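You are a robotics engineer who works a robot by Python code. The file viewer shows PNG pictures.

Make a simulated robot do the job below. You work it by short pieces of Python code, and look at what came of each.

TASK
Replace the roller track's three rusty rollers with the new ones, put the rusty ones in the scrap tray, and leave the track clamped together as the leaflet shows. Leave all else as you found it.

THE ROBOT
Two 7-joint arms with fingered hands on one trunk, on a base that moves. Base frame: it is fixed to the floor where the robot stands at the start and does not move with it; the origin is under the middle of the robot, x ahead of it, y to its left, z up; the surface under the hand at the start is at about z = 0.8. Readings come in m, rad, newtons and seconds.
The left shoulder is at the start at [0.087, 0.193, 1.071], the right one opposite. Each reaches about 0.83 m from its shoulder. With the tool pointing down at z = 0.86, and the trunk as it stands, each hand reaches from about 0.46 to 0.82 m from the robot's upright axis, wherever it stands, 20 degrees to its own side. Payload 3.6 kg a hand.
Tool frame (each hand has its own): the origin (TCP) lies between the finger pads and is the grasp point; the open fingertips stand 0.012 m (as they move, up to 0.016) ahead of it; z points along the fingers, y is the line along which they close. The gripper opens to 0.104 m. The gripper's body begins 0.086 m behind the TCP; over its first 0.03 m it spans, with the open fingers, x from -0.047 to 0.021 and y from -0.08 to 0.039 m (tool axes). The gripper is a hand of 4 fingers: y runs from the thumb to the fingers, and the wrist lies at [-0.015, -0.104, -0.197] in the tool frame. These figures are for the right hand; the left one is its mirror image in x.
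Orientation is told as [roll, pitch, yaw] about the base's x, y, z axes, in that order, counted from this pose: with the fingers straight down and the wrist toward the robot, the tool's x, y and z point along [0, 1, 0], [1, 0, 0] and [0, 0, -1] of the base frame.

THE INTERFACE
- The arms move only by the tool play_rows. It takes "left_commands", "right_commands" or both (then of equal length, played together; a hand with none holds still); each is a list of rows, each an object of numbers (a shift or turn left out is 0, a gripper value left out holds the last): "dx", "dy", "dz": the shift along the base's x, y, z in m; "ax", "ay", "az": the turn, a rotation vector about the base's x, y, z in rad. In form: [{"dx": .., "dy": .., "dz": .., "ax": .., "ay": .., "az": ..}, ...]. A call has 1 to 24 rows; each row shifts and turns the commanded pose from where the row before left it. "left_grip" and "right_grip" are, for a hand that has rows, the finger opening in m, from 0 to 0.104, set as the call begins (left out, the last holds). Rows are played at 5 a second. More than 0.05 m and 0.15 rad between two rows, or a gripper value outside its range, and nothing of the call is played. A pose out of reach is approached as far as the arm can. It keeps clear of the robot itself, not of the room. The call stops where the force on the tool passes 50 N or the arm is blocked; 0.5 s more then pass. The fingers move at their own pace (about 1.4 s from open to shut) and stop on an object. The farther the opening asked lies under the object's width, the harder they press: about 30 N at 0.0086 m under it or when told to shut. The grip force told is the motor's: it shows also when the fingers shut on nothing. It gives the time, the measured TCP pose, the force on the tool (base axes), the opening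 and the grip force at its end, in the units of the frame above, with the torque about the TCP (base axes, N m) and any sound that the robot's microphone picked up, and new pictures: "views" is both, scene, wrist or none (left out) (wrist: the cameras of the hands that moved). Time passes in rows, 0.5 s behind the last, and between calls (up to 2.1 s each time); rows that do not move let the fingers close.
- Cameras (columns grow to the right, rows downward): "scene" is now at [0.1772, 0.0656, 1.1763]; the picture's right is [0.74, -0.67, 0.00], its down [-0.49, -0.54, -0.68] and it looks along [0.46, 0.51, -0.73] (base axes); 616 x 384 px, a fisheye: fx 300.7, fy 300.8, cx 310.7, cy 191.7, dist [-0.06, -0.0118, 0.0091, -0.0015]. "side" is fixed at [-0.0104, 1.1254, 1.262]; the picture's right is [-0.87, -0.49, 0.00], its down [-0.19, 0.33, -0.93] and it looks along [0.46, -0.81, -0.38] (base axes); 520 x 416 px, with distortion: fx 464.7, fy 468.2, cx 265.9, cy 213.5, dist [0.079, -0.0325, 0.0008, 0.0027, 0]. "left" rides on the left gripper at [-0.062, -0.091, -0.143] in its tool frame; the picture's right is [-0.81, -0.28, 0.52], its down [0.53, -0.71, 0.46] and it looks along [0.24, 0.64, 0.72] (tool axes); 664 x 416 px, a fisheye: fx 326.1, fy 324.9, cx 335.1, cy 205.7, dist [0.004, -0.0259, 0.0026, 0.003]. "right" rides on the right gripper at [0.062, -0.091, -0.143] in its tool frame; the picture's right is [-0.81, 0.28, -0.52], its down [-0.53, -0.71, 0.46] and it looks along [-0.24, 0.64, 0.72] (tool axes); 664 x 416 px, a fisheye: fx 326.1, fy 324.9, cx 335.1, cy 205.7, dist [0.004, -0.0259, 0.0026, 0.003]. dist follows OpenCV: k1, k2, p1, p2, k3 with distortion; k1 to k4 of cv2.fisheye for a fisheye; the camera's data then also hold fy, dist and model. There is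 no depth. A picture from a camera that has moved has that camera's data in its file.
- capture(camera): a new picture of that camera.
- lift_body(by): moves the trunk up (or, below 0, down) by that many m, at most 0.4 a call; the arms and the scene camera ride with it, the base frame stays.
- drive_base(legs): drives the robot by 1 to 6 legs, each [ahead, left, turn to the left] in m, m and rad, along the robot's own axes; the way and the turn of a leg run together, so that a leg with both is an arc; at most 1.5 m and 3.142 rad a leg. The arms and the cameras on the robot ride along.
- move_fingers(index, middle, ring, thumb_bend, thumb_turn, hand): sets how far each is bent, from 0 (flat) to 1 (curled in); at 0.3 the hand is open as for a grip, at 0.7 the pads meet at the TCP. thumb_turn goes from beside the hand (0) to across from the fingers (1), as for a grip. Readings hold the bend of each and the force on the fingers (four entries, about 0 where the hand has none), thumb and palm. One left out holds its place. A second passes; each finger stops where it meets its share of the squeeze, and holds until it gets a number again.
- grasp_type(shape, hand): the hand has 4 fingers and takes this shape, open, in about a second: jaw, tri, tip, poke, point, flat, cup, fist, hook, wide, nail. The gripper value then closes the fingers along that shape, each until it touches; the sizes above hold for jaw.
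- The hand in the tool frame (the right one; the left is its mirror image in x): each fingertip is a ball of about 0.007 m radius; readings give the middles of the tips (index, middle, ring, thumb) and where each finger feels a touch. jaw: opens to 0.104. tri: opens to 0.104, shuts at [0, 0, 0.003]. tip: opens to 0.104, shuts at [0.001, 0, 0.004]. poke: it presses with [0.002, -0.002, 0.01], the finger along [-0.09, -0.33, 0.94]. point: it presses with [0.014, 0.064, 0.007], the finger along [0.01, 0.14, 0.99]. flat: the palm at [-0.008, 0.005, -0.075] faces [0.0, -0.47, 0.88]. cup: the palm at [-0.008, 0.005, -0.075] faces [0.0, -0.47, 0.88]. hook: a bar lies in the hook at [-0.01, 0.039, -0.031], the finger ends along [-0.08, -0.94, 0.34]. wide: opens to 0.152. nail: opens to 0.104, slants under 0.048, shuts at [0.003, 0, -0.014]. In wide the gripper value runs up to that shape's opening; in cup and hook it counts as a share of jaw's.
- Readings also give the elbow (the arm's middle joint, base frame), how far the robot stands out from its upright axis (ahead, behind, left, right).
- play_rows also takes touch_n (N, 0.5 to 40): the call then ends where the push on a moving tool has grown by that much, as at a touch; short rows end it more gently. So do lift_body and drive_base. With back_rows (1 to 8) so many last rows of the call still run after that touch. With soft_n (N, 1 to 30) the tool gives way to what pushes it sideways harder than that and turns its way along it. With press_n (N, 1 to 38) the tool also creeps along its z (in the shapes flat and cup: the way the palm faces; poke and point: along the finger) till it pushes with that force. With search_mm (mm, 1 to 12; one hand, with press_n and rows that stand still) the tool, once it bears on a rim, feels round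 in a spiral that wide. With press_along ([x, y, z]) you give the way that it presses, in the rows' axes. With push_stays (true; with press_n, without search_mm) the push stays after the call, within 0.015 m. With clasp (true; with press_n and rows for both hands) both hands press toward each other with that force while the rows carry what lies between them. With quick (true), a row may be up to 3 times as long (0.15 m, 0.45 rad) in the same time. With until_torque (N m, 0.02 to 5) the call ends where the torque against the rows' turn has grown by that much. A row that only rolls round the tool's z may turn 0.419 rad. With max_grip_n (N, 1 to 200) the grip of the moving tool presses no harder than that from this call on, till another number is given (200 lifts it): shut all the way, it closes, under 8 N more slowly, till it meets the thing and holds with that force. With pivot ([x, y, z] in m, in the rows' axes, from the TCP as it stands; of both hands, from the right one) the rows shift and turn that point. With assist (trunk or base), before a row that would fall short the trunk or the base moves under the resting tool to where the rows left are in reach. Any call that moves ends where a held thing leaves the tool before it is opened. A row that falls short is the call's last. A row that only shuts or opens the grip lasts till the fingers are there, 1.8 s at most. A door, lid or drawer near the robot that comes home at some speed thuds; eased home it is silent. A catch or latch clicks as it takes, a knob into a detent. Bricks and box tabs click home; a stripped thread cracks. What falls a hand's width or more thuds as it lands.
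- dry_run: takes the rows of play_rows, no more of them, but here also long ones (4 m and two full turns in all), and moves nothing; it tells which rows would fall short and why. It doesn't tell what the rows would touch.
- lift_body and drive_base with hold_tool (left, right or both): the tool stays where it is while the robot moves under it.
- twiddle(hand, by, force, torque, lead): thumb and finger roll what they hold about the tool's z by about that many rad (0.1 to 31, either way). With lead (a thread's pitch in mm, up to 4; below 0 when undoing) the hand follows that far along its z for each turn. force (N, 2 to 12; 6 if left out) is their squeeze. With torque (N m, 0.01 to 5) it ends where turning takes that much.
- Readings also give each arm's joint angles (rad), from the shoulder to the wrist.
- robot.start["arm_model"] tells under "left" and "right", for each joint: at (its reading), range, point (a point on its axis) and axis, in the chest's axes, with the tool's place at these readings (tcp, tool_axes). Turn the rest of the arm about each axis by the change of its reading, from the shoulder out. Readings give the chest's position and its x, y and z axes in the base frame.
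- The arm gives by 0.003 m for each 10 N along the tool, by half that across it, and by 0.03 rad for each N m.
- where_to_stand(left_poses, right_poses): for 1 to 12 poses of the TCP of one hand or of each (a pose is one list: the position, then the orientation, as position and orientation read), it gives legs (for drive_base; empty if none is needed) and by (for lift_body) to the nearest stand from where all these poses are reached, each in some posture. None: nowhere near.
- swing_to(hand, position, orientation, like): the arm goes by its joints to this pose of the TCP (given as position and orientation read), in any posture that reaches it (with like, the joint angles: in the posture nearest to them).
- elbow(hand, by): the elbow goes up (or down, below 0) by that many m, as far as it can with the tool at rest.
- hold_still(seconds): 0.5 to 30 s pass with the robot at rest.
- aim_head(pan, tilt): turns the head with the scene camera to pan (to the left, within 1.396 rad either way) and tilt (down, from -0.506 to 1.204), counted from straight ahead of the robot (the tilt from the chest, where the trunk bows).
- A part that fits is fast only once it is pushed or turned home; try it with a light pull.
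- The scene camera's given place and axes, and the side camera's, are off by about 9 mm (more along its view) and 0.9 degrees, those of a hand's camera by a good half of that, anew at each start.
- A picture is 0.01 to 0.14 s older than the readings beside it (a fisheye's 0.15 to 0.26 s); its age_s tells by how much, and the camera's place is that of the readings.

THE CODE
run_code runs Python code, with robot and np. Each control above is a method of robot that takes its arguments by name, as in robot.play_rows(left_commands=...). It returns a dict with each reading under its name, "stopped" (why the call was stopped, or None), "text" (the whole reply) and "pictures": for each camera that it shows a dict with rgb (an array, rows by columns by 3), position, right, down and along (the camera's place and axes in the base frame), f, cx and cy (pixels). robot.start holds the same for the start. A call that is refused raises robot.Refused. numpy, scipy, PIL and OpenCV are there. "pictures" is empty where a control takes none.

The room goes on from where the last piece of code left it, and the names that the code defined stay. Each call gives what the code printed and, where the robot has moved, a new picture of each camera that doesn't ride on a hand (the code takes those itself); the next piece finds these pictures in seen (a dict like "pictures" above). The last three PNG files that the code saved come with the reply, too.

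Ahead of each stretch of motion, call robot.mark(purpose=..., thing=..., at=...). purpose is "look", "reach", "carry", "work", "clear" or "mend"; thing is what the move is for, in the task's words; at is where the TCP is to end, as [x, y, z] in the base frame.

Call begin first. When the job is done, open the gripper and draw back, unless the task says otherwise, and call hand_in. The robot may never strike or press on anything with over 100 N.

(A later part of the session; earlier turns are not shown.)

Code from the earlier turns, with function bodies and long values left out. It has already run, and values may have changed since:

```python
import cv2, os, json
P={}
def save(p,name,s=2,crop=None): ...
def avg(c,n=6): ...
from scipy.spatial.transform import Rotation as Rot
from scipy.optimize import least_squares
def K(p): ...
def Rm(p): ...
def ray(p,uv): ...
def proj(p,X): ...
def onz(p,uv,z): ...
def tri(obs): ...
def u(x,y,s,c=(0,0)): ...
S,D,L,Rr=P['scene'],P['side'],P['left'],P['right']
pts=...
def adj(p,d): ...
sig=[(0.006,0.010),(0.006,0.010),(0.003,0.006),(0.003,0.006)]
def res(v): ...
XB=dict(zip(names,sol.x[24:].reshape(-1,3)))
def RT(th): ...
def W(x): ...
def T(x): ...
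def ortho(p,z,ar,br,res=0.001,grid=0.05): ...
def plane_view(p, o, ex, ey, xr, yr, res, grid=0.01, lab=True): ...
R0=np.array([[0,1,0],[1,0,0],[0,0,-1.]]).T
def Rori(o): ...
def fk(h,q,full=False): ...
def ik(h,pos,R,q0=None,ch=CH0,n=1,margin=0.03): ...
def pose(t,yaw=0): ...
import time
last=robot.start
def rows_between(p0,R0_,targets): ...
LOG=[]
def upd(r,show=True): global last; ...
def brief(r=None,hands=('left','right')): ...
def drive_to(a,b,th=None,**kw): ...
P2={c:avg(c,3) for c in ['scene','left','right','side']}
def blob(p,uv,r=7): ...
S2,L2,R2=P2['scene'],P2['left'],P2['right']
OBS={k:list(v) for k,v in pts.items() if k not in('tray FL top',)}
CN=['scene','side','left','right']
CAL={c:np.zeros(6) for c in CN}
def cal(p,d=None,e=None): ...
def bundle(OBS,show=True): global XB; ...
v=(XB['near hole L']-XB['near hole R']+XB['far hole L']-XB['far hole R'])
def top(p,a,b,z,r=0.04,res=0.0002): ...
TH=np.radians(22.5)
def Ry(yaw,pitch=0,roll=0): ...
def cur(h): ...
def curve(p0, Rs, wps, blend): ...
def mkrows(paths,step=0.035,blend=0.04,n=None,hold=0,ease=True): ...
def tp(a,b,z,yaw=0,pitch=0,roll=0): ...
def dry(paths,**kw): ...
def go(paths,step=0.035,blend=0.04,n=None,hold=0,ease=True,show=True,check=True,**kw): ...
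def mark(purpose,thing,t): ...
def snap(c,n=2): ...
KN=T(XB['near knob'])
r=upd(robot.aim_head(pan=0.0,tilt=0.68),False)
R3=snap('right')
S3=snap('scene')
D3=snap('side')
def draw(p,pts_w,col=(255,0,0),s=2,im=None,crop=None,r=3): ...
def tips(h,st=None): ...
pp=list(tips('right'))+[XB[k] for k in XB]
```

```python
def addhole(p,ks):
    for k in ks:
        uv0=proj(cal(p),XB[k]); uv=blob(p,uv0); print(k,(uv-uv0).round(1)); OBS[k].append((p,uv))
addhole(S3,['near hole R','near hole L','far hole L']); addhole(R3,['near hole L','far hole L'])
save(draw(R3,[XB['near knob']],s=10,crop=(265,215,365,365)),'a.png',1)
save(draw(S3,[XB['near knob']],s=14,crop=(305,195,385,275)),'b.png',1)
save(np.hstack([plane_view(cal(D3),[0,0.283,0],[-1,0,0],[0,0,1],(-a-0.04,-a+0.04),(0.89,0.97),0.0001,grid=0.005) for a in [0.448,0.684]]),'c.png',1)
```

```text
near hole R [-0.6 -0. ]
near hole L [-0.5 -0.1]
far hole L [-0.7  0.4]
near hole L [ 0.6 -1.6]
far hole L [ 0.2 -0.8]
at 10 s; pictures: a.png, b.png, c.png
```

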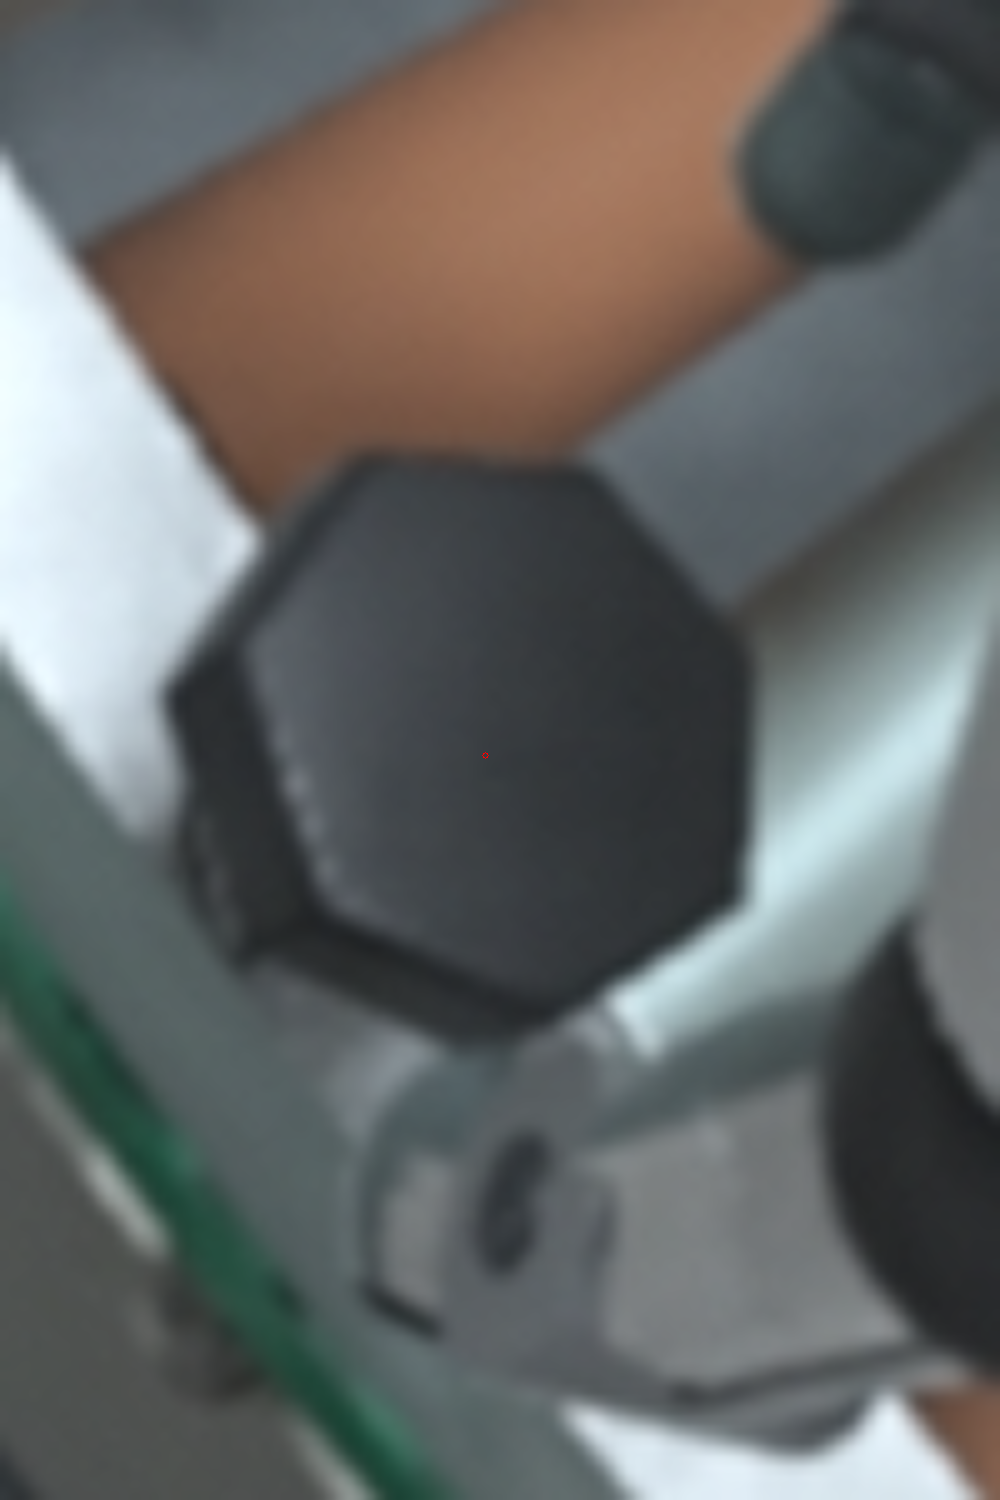

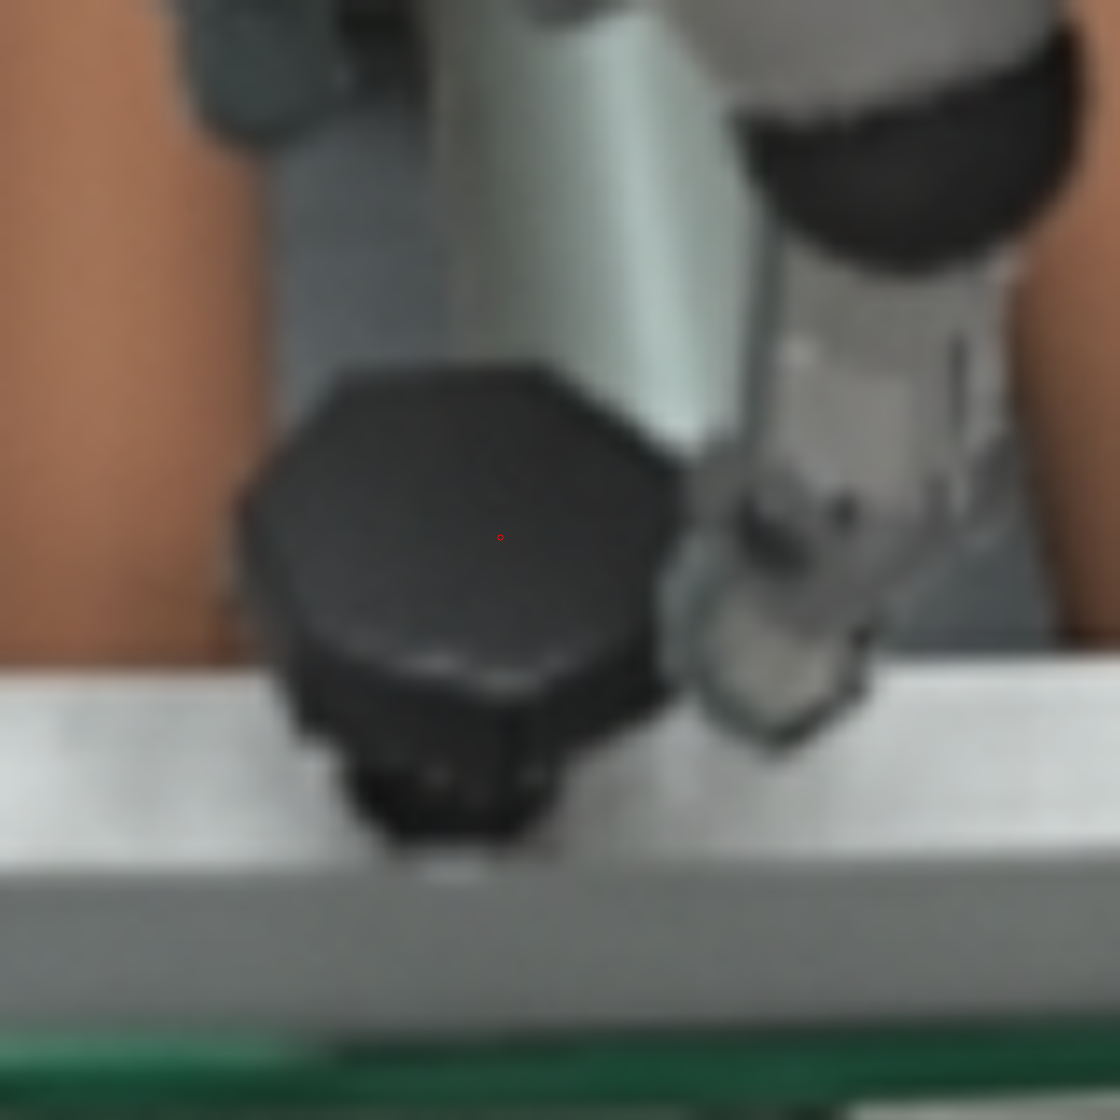

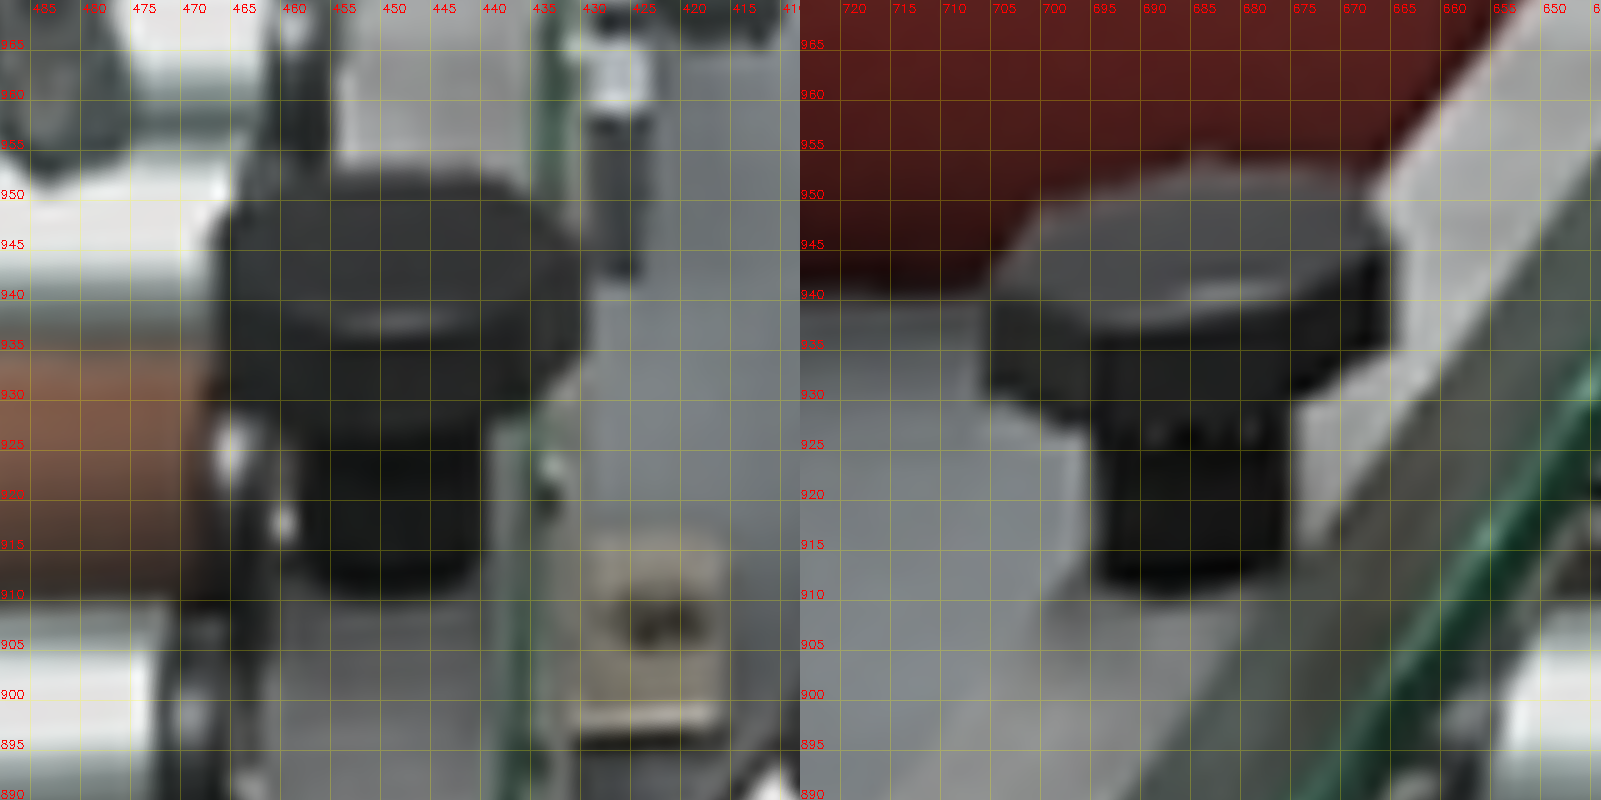

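```python
OBS['near knob']+=[(R3,u(508,719,10,(265,215))),(S3,u(472,527,14,(305,195)))]
KNOWN=[(R3,tips('right',R3['state'])[0],u(840,160,10,(265,215)),1.0)]
def bundle(OBS,show=True):
    global XB
    names=list(OBS); pics=[]
    for k in names:
        for p,uv in OBS[k]:
            if not any(p is q for q in pics): pics.append(p)
    idx=[[(n,uv) for n,k in enumerate(names) for q,uv in OBS[k] if q is p] for p in pics]
    X0=np.array([tri([(cal(p),uv) for p,uv in OBS[k]])[0] if len(OBS[k])>1 else XB[k] for k in names]); npc=len(pics)
    wt=np.array([0.35 if 'hole' in k else 0.8 for k in names])
    def res(v):
        X=v[24+6*npc:].reshape(-1,3); r=[]
        for i,p in enumerate(pics):
            j=CN.index(p['cam']); q=cal(p,v[6*j:6*j+6],v[24+6*i:30+6*i])
            ii=[n for n,_ in idx[i]]
            r.append(((proj(q,X[ii])-np.array([uv for _,uv in idx[i]]))/wt[ii][:,None]).ravel())
            r.append(v[24+6*i:30+6*i]/([4e-4]*3+[1e-3]*3))
        for p,x,uv,s in KNOWN:
            j=CN.index(p['cam']); r.append((proj(cal(p,v[6*j:6*j+6]),x)-uv)/s)
        for j in range(4): r.append(v[6*j:6*j+6]/([sig[j][0]]*3+[sig[j][1]]*3))
        H=np.array([X[names.index(k)] for k in ['near hole R','far hole R','near hole L','far hole L']]); r.append((H[:,2]-H[:,2].mean())/0.0002)
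        r.append((H[0]-H[1]-H[2]+H[3])/0.0003)
        for k,i,j in [('near knob',0,2),('far knob',1,3)]: r.append((X[names.index(k)]-(H[i]+(H[j]-H[i])*3/7))[:2]/0.0004)
        return np.concatenate(r)
    sol=least_squares(res,np.r_[np.concatenate([CAL[c] for c in CN]),np.zeros(6*npc),X0.ravel()],loss='soft_l1',x_scale=1e-3)
    for j,c in enumerate(CN): CAL[c]=sol.x[6*j:6*j+6]
    XB=dict(zip(names,sol.x[24+6*npc:].reshape(-1,3)))
    C=np.linalg.inv(sol.jac.T@sol.jac); sd=np.sqrt(np.diag(C))[24+6*npc:].reshape(-1,3)
    if show:
        print(CAL,np.std(sol.fun))
        for k,s in zip(names,sd): print(k,T(XB[k]),(s*1000).round(1),np.abs([proj(cal(p),XB[k])-uv for p,uv in OBS[k]]).max().round(1))
        print([np.round(proj(cal(p),x)-uv,1) for p,x,uv,s in KNOWN])
bundle(OBS)
```

```text
{'scene': array([ 0.0039,  0.0008,  0.0025,  0.0024, -0.0024, -0.0046]), 'side': array([ 0.0071, -0.0045, -0.0021, -0.0052, -0.0012, -0.0024]), 'left': array([ 0.0022, -0.0003,  0.0026, -0.0074, -0.0017, -0.0035]), 'right': array([-0.0011, -0.0051, -0.0024,  0.0013,  0.0013,  0.0012])} 0.6066381566308581
near hole R [0.4486 0.1057 0.9147] [1.  0.7 1.4] 0.5
far hole R [0.684  0.1058 0.9147] [1.3 0.9 1.4] 0.3
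near hole L [0.4485 0.5252 0.9147] [1.1 0.9 1.4] 0.7
far hole L [0.6838 0.5253 0.9146] [1.4 1.  1.4] 0.7
near knob [0.4487 0.2854 0.9451] [1.1 0.7 1.6] 0.7
far knob [0.6839 0.2855 0.945 ] [1.4 1.  1.9] 0.4
foot bolt [0.4239 0.0659 0.8046] [1.3 1.  2.1] 0.5
new1 near [ 0.4228 -0.0857  0.8294] [1.6 1.2 3. ] 1.0
new2 near [ 0.423  -0.1552  0.8289] [1.8 1.3 3.1] 0.6
new3 near [ 0.4231 -0.2259  0.8269] [2.3 1.8 3.5] 0.7
new1 far [ 0.6719 -0.0849  0.8267] [3.  1.3 3.2] 0.7
tray NL top [ 0.7583 -0.0441  0.8982] [2.6 1.4 2.1] 1.0
tray NR top [ 0.7745 -0.3714  0.9013] [5.2 2.4 3.2] 2.1
tray FR top [ 1.0864 -0.3603  0.8973] [5.3 2.3 2.9] 0.5
tray NL bot [ 0.7637 -0.0458  0.8025] [3.9 1.5 3.7] 0.5
leaf BR [ 0.8508 -0.0003  0.8041] [2.8 1.5 2.4] 0.6
leaf TR [ 0.999  -0.0013  1.0629] [3.2 1.5 2. ] 0.5
foot bolt L [0.4238 0.5654 0.8055] [1.4 1.1 2. ] 0.3
leaf BL [0.8559 0.4195 0.8043] [3.2 1.8 3. ] 4.1
[array([-0.3,  0. ])]
at 10 s; pictures: none, as the robot has not moved
```

```python
AN,AF,BS=0.4486,0.6839,0.2855
mark('reach','near clamp knob',[AN,BS,0.9435])
r=go({'right':[tp(AN,BS,0.9435,0.5)]},step=0.012)
R4=snap('right')
mark('work','near clamp knob (unscrew)',[AN,BS,0.947])
r=upd(robot.twiddle(hand='right',by=-6.28,force=8,lead=-1.25))
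print(r['text'][:600]); print(r['right_fingertips'])
R5=snap('right');S5=snap('scene');D5=snap('side')
save(np.hstack([draw(p,[XB['near knob']],s=5,crop=(250,190,400,350)) for p in [R4,R5]]),'a.png',1)
save(np.hstack([plane_view(cal(p),[0,BS,0],[-1,0,0],[0,0,1],(-AN-0.04,-AN+0.04),(0.89,0.97),0.0001,grid=0.005) for p in [D3,D5]]),'b.png',1)
```

```text
t 10.9 stopped: None
   right joints allow a turn about the tool's z of : [5.411, -0.524]
  right T [0.4473 0.2846 0.9428] o [-0.002  -0.001   0.5023] F [ 0.1 -0.4 -0.6] M [ 0.01 -0.    0.01] w 0.0569 gf 0.0 [0.0, 0.0, 0.0, 0.0, 0.1, 0.0]
     q [2.231, 0.745, -1.375, 2.304, -1.943, 1.398, -2.068]
t 44.7 stopped: None
   left_mean force : [0.15, 0.18, 0.06]
   right_mean force : [-0.23, 0.24, -0.12]
   fingers rolled : -6.283
   strokes : 3
  left T [0.3713 0.7056 1.0291] o [ 0.001  -0.001  -0.0087] F [-0.   0.8 -0.1] M [-0.    0.02  0.01] w 0.1034 gf 0.1 [0.1, 0.0, 0.0, 0.0, 0.1, 0.0]
     q [0.372, 1.319, 1.044, 2.246, 1.543, -1.794, 0.466]
  right T [0.4486 0.2828 0.9459] o [-0.003  -0.005   0.5003] F [ 0.6 -0.2 -0.1] M [-0.   -0.01  0.05] w 0.0439 gf 0.1 [0.1, 0.1, 0.0, 0.0, 0.0, 0.0]
     q [2.491, 0.759, -1.646, 2.299, -1.881, 1.213, -2.004]
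clock: 44.7
left_position: [0.073, 0.794, 1.0291]
left_orientation: [0.001, -0.001, 0.384]
left_force: [-0.3, 0.7, -0.1]
left_mean force: [0.15, 0.18, 0.06]
left_wrist_torque: [-0.01, 0.02, 0.01]
left_gripper_width: 0.1034
left_grip_force: 0.1
left_shape: jaw
left_bend: [0.3, 0.3, 0.3, 0.3, 0.97]
left_finger forces: [0.1, 0.0, 0.0, 0.0, 0.1, 0.0]
left_fingertips: [[-0.0063, 0.0583, 0.0024], [0.0119, 0.0587, 0.0038], [0.0278, 0.0598, -0.0001], [0.0005, -0.058, 0.0019]]
left_joint angles: [0.372, 1.319, 1.044, 2.246, 1.543, -1.794, 0.466]
left_elbow: [-0.2297, 0.7949, 1.018]
right_position: [0.3
[[-0.0001, 0.0298, 0.0048], [-0.0081, -0.0037, -0.0474], [-0.0253, -0.0075, -0.0552], [0.0002, -0.0308, 0.0039]]
at 45 s; pictures: scene, side, a.png, b.png
```

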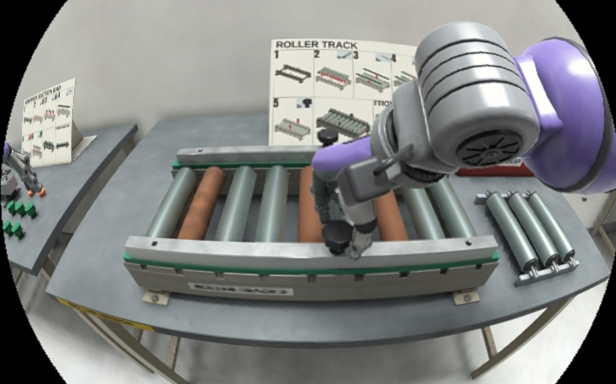

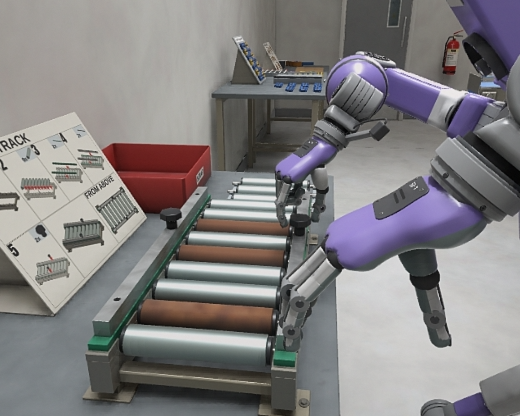

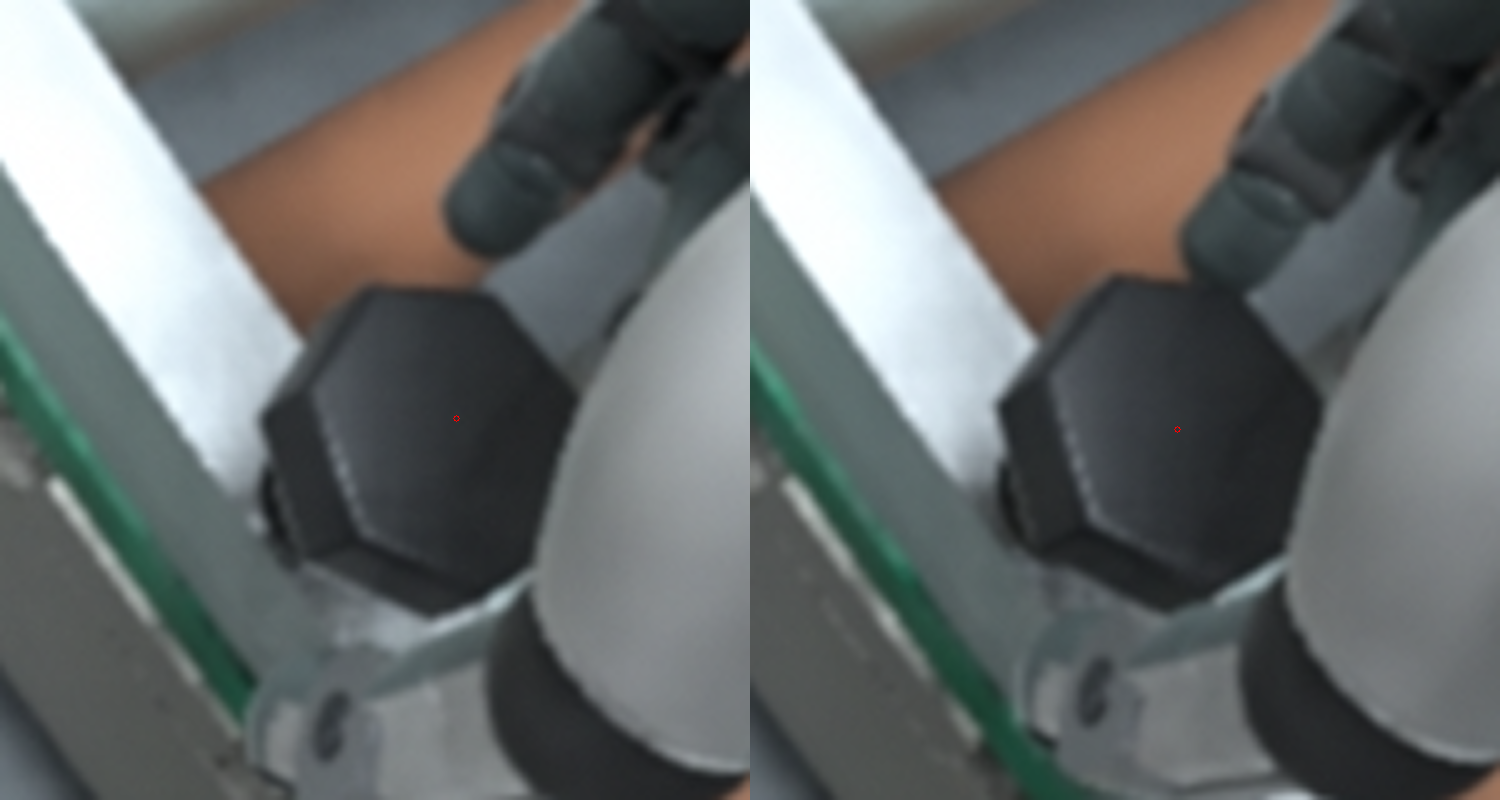

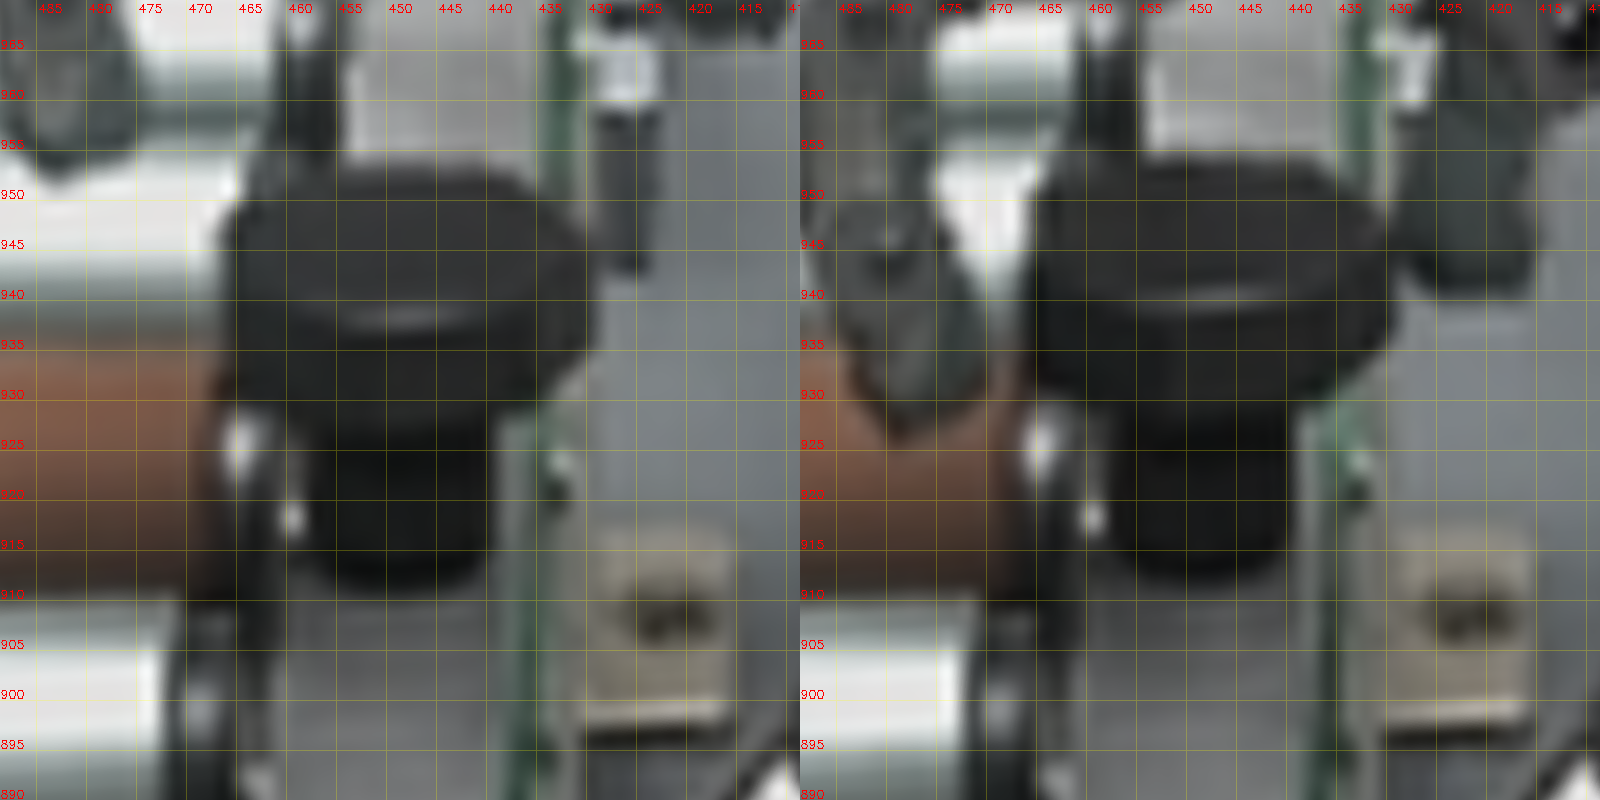

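```python
for l in LOG: print(l['clock'],T(l['right_position']),l['right_orientation'])
print(LOG[-1]['text'][-500:])
r=upd(robot.twiddle(hand='right',by=-31,force=8,lead=-1.25))
print(r['text'][-300:]); print(r['right_fingertips'])
R6=snap('right');S6=snap('scene');D6=snap('side')
save(np.hstack([draw(p,[XB['near knob']],s=5,crop=(250,190,400,350)) for p in [R5,R6]]),'a.png',1)
save(np.hstack([plane_view(cal(p),[0,BS,0],[-1,0,0],[0,0,1],(-AN-0.04,-AN+0.04),(0.89,0.97),0.0001,grid=0.005) for p in [D3,D6]]),'b.png',1)
```

```text
3.6 [0.4228 0.3363 1.0688] [-0.001, 0.001, 0.384]
5.1 [0.4226 0.3368 1.0689] [-0.001, 0.001, 0.384]
6.0 [0.4225 0.3367 1.0689] [-0.001, 0.001, 0.384]
8.3 [0.4498 0.2844 0.9715] [-0.001, -0.001, 0.898]
9.6 [0.4494 0.2846 0.9716] [-0.002, -0.001, 0.895]
10.9 [0.4473 0.2846 0.9428] [-0.002, -0.001, 0.895]
44.7 [0.4486 0.2828 0.9459] [-0.003, -0.005, 0.893]
.0474], [-0.0253, -0.0075, -0.0552], [0.0002, -0.0308, 0.0039]]
right_joint angles: [2.491, 0.759, -1.646, 2.299, -1.881, 1.213, -2.004]
right_elbow: [0.3194, 0.0651, 1.1477]
trunk travel left (down, up): [-0.301, 0.235]
robot x, y, heading: [-0.1235, 0.3014, 0.383]
stands out: [0.499, 0.284, 0.569, 0.449]
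chest position: [-0.0574, 0.3267, 1.083]
chest axes: [[0.767, 0.3101, -0.5618], [-0.3748, 0.9271, 0.0], [0.5208, 0.2106, 0.8273]]
head pan, tilt: [0.0, 0.679]
fingers rolled: -6.283
strokes: 3
t 116.8 stopped: None
   left_mean force : [0.18, -0.09, 0.01]
   right_mean force : [0.11, 0.31, -0.07]
   fingers rolled : -15.882
   strokes : 6
  left T [0.3713 0.7056 1.0291] o [ 0.001  -0.001  -0.0087] F [-0.2 -0.  -0.5] M [-0.02  0.01  0.02] w 0.1034 gf 0.1 [0.0, 0.1, 0.1, 0.0, 0.0, 0.0]
     q [0.372, 1.319, 1.044, 2.246, 1.543, -1.794, 0.466]
  right T [0.4486 0.2845 0.9517] o [-0.02   -0.002   0.6703] F [-0.5  1.2 -0.8] M [-0.   -0.03 -0.01] w 0.0424 gf 0.1 [0.1, 0.0, 0.1, 0.0, 0.0, 0.0]
     q [2.478, 0.792, -1.62, 2.271, -1.801, 1.138, -2.239]
 up): [-0.301, 0.235]
robot x, y, heading: [-0.1235, 0.3014, 0.383]
stands out: [0.5, 0.284, 0.569, 0.457]
chest position: [-0.0574, 0.3267, 1.083]
chest axes: [[0.767, 0.3101, -0.5618], [-0.3748, 0.9271, 0.0], [0.5208, 0.2106, 0.8273]]
head pan, tilt: [0.0, 0.679]
fingers rolled: -15.882
strokes: 6
[[0.0007, 0.0299, 0.0049], [-0.009, -0.0042, -0.0481], [-0.0254, -0.0071, -0.0557], [0.0004, -0.0297, 0.0032]]
at 117 s; pictures: scene, side, a.png, b.png
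```

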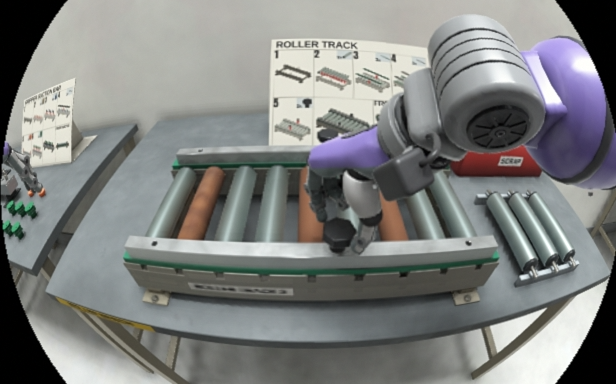

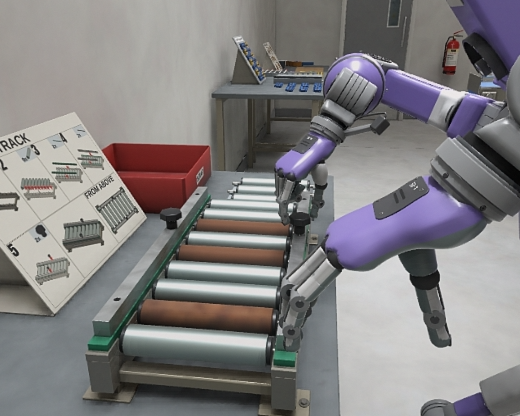

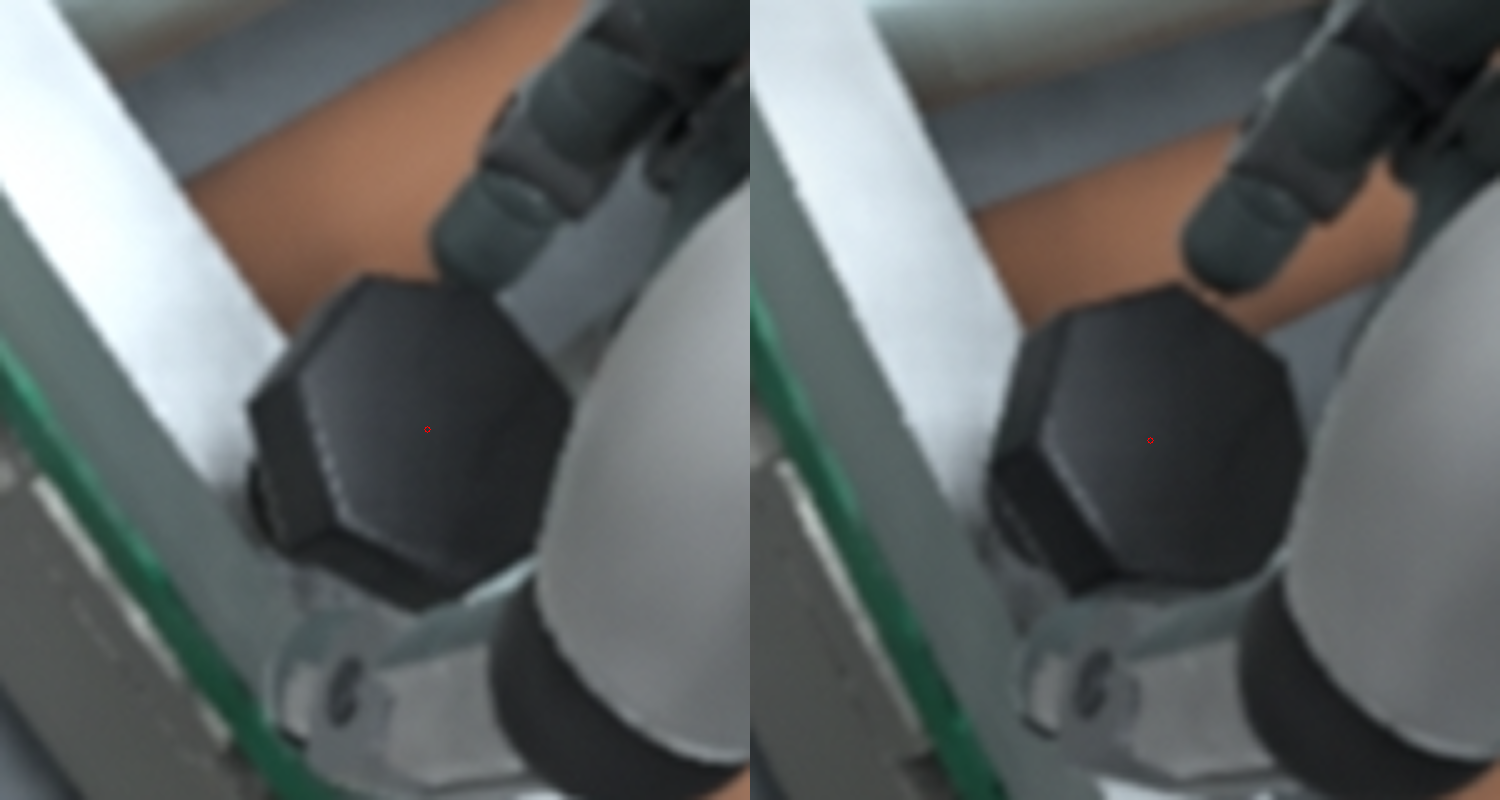

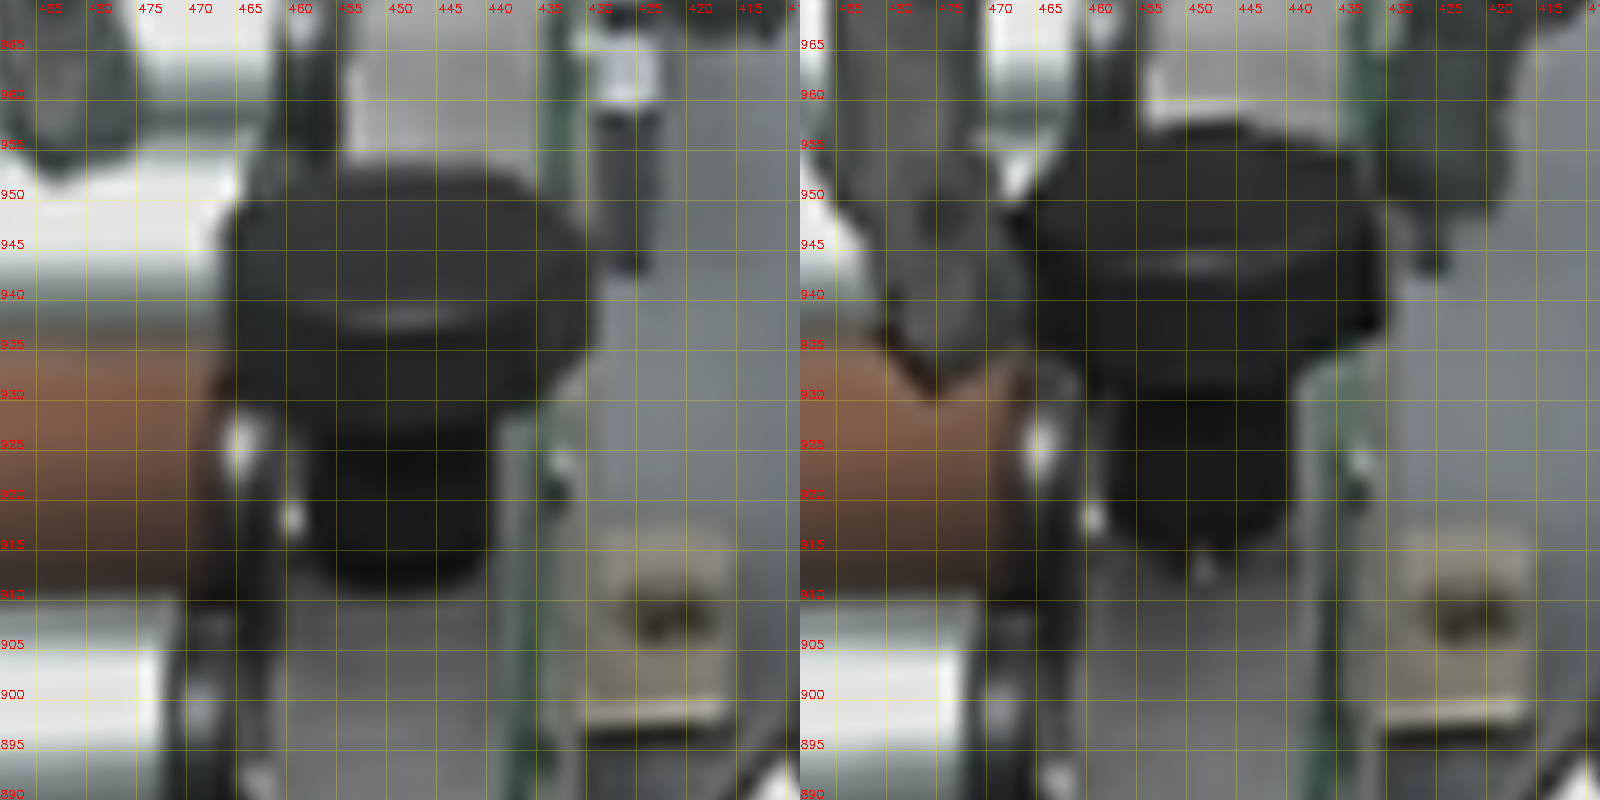

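```python
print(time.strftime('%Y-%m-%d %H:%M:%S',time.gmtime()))
mark('work','near clamp knob (unscrew)',[AN,BS,0.952])
r=go({'right':[tp(AN,BS,0.948,0.67)]},step=0.012)
r=upd(robot.twiddle(hand='right',by=-31,force=8,lead=-1.25))
print(r['text'][-200:]); print(r['right_fingertips'])
R7=snap('right');S7=snap('scene');D7=snap('side')
save(np.hstack([draw(p,[XB['near knob']],s=5,crop=(250,190,400,350)) for p in [R6,R7]]),'a.png',1)
save(np.hstack([plane_view(cal(p),[0,BS,0],[-1,0,0],[0,0,1],(-AN-0.04,-AN+0.04),(0.89,0.97),0.0001,grid=0.005) for p in [D3,D7]]),'b.png',1)
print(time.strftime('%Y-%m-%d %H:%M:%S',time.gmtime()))
```

```text
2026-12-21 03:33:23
t 117.6 stopped: None
   right joints allow a turn about the tool's z of : [5.585, -0.349]
  right T [0.449  0.2864 0.9479] o [ 0.001  -0.002   0.6703] F [ 0.   0.1 -0.3] M [ 0.02 -0.02  0.01] w 0.0424 gf 0.0 [0.0, 0.1, 0.1, 0.0, 0.1, 0.0]
     q [2.463, 0.798, -1.62, 2.267, -1.801, 1.122, -2.243]
t 134.6 stopped: it has come off its thread and is still held
   right_touch : [[0.0007, 0.0177, 0.0037], None, None, [0.0, -0.0206, 0.0029]]
   fingers rolled : -3.142
   strokes : 2
  left T [0.3713 0.7056 1.0291] o [ 0.001  -0.001  -0.0087] F [ 0.  -0.4  0.4] M [ 0.04  0.01 -0.01] w 0.1034 gf 0.1 [0.1, 0.0, 0.1, 0.1, 0.0, 0.0]
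     q [0.372, 1.319, 1.044, 2.246, 1.543, -1.794, 0.466]
  right T [0.4516 0.284  0.9547] o [-0.006  -0.007   0.6743] F [ 0.4  0.1 -0.4] M [-0.01  0.   -0.02] w 0.0349 gf 7.5 [7.7, 0.0, 0.0, 0.1, 7.7, 0.1]
     q [2.47, 0.803, -1.609, 2.26, -1.785, 1.129, -2.258]
 axes: [[0.767, 0.3101, -0.5618], [-0.3748, 0.9271, 0.0], [0.5209, 0.2106, 0.8273]]
head pan, tilt: [0.0, 0.679]
fingers rolled: -3.142
strokes: 2
stopped: it has come off its thread and is still held
[[-0.0001, 0.0229, 0.0043], [-0.0096, -0.0016, -0.0588], [-0.0247, -0.0035, -0.066], [-0.0004, -0.0258, 0.0026]]
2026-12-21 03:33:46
at 135 s; pictures: scene, side, a.png, b.png
```

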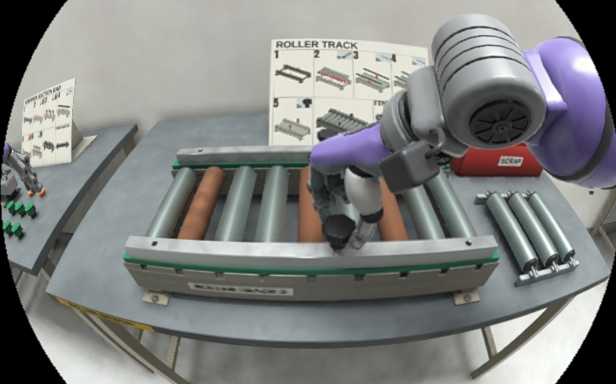

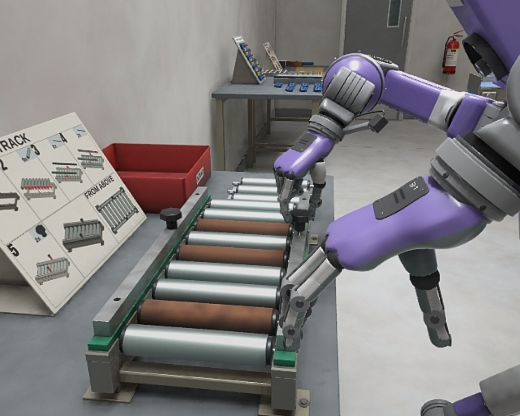

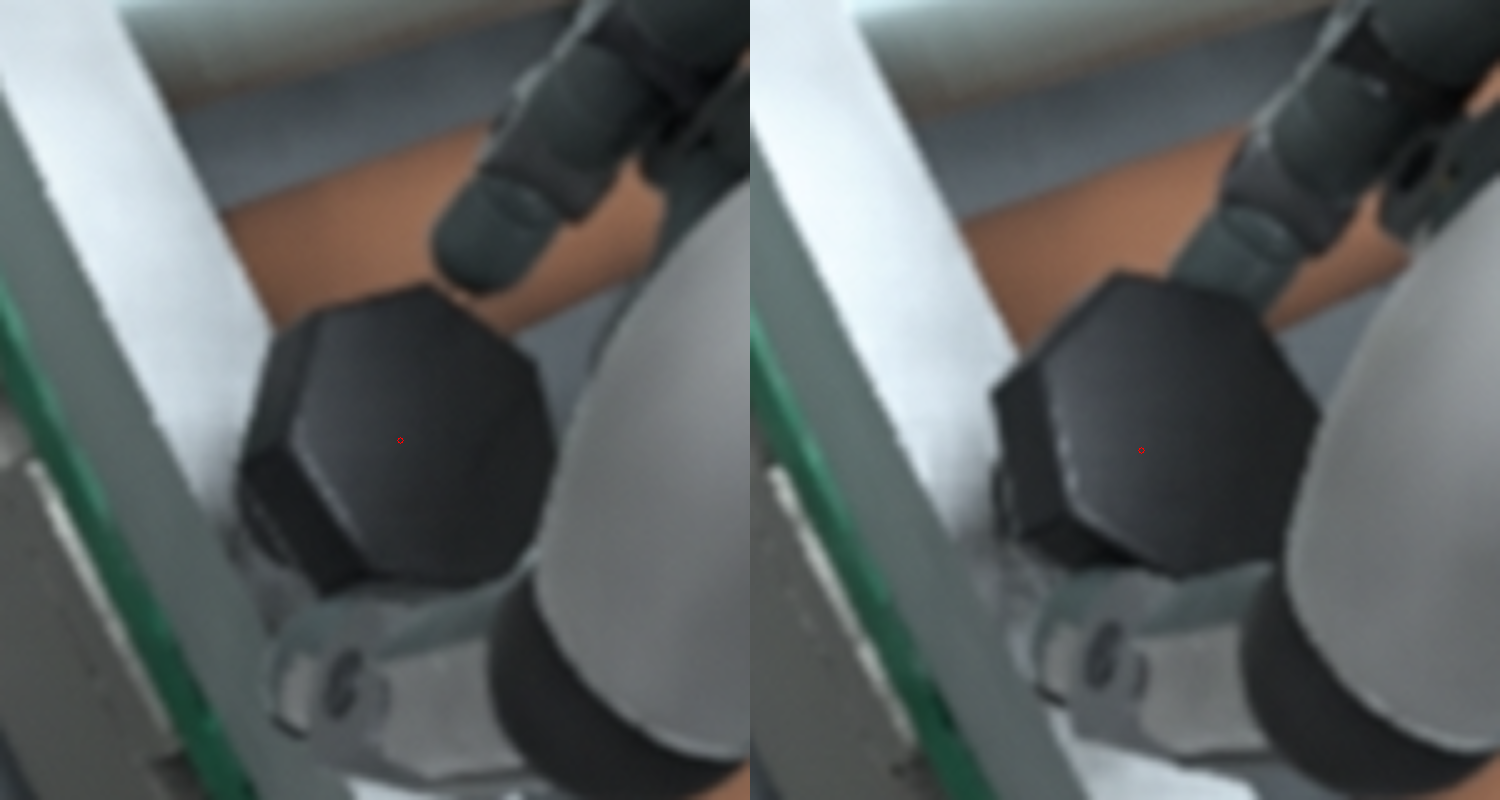

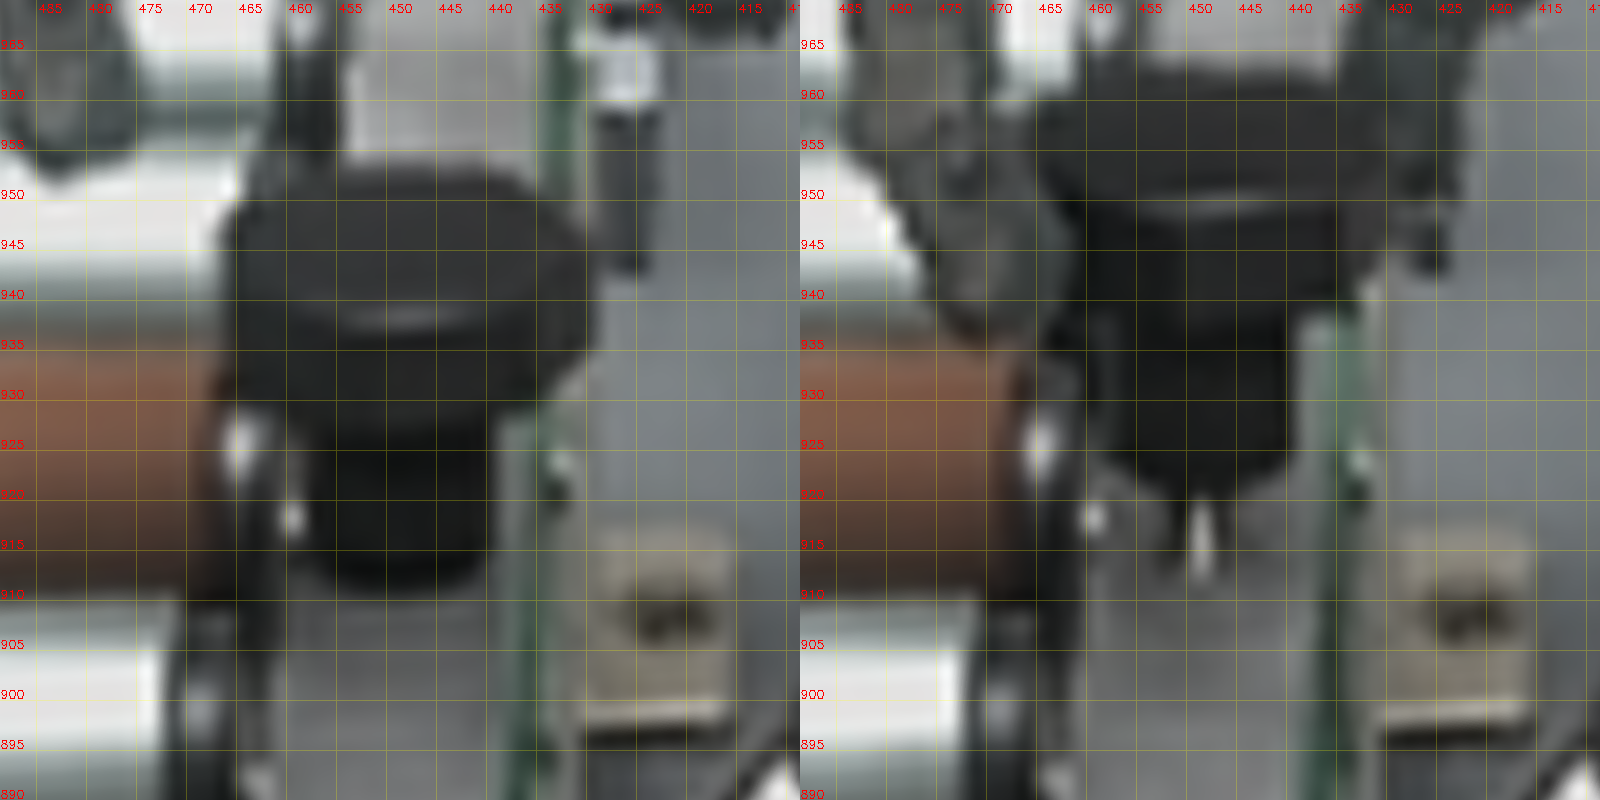

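```python
OFF_N=dict(last)
p=T(last['right_position']); K1=(0.48,-0.003)
mark('carry','near clamp knob',[K1[0],K1[1],0.834])
r=go({'right':[tp(p[0],p[1],0.995,0.67),tp(K1[0],K1[1]+0.03,0.99,0.15),tp(K1[0],K1[1],0.93,0.1),tp(K1[0],K1[1],0.846,0.1)]},step=0.03,blend=0.02)
R8=snap('right');S8=snap('scene');D8=snap('side')
print(r['right_fingertips'],r.get('right_touch'))
save(R8,'a.png',2);save(S8,'b.png',2.5)
save(plane_view(cal(D8),[0,BS,0],[-1,0,0],[0,0,1],(-AN-0.04,-AN+0.04),(0.89,0.97),0.0001,grid=0.005),'c.png',1)
```

```text
t 139.4 stopped: None
   right_touch : [[0.0001, 0.0192, 0.0038], None, None, [-0.0016, -0.02, 0.0032]]
   right joints allow a turn about the tool's z of : [5.76, -0.175]
  right T [ 0.4785 -0.0036  0.846 ] o [0.004  0.002  0.0973] F [ 0.1 -0.1 -1.5] M [-0.03 -0.02 -0.02] w 0.0288 gf 29.6 [28.1, 0.1, 0.0, 0.0, 28.2, 0.0]
     q [2.231, 1.518, -1.726, 2.175, -2.014, 0.958, -2.449]
[[-0.0001, 0.0229, 0.0043], [-0.0096, -0.0016, -0.0588], [-0.0247, -0.0035, -0.066], [-0.0009, -0.0233, 0.0025]] [[0.0001, 0.0192, 0.0038], None, None, [-0.0016, -0.02, 0.0032]]
at 139 s; pictures: scene, side, a.png, b.png, c.png
```

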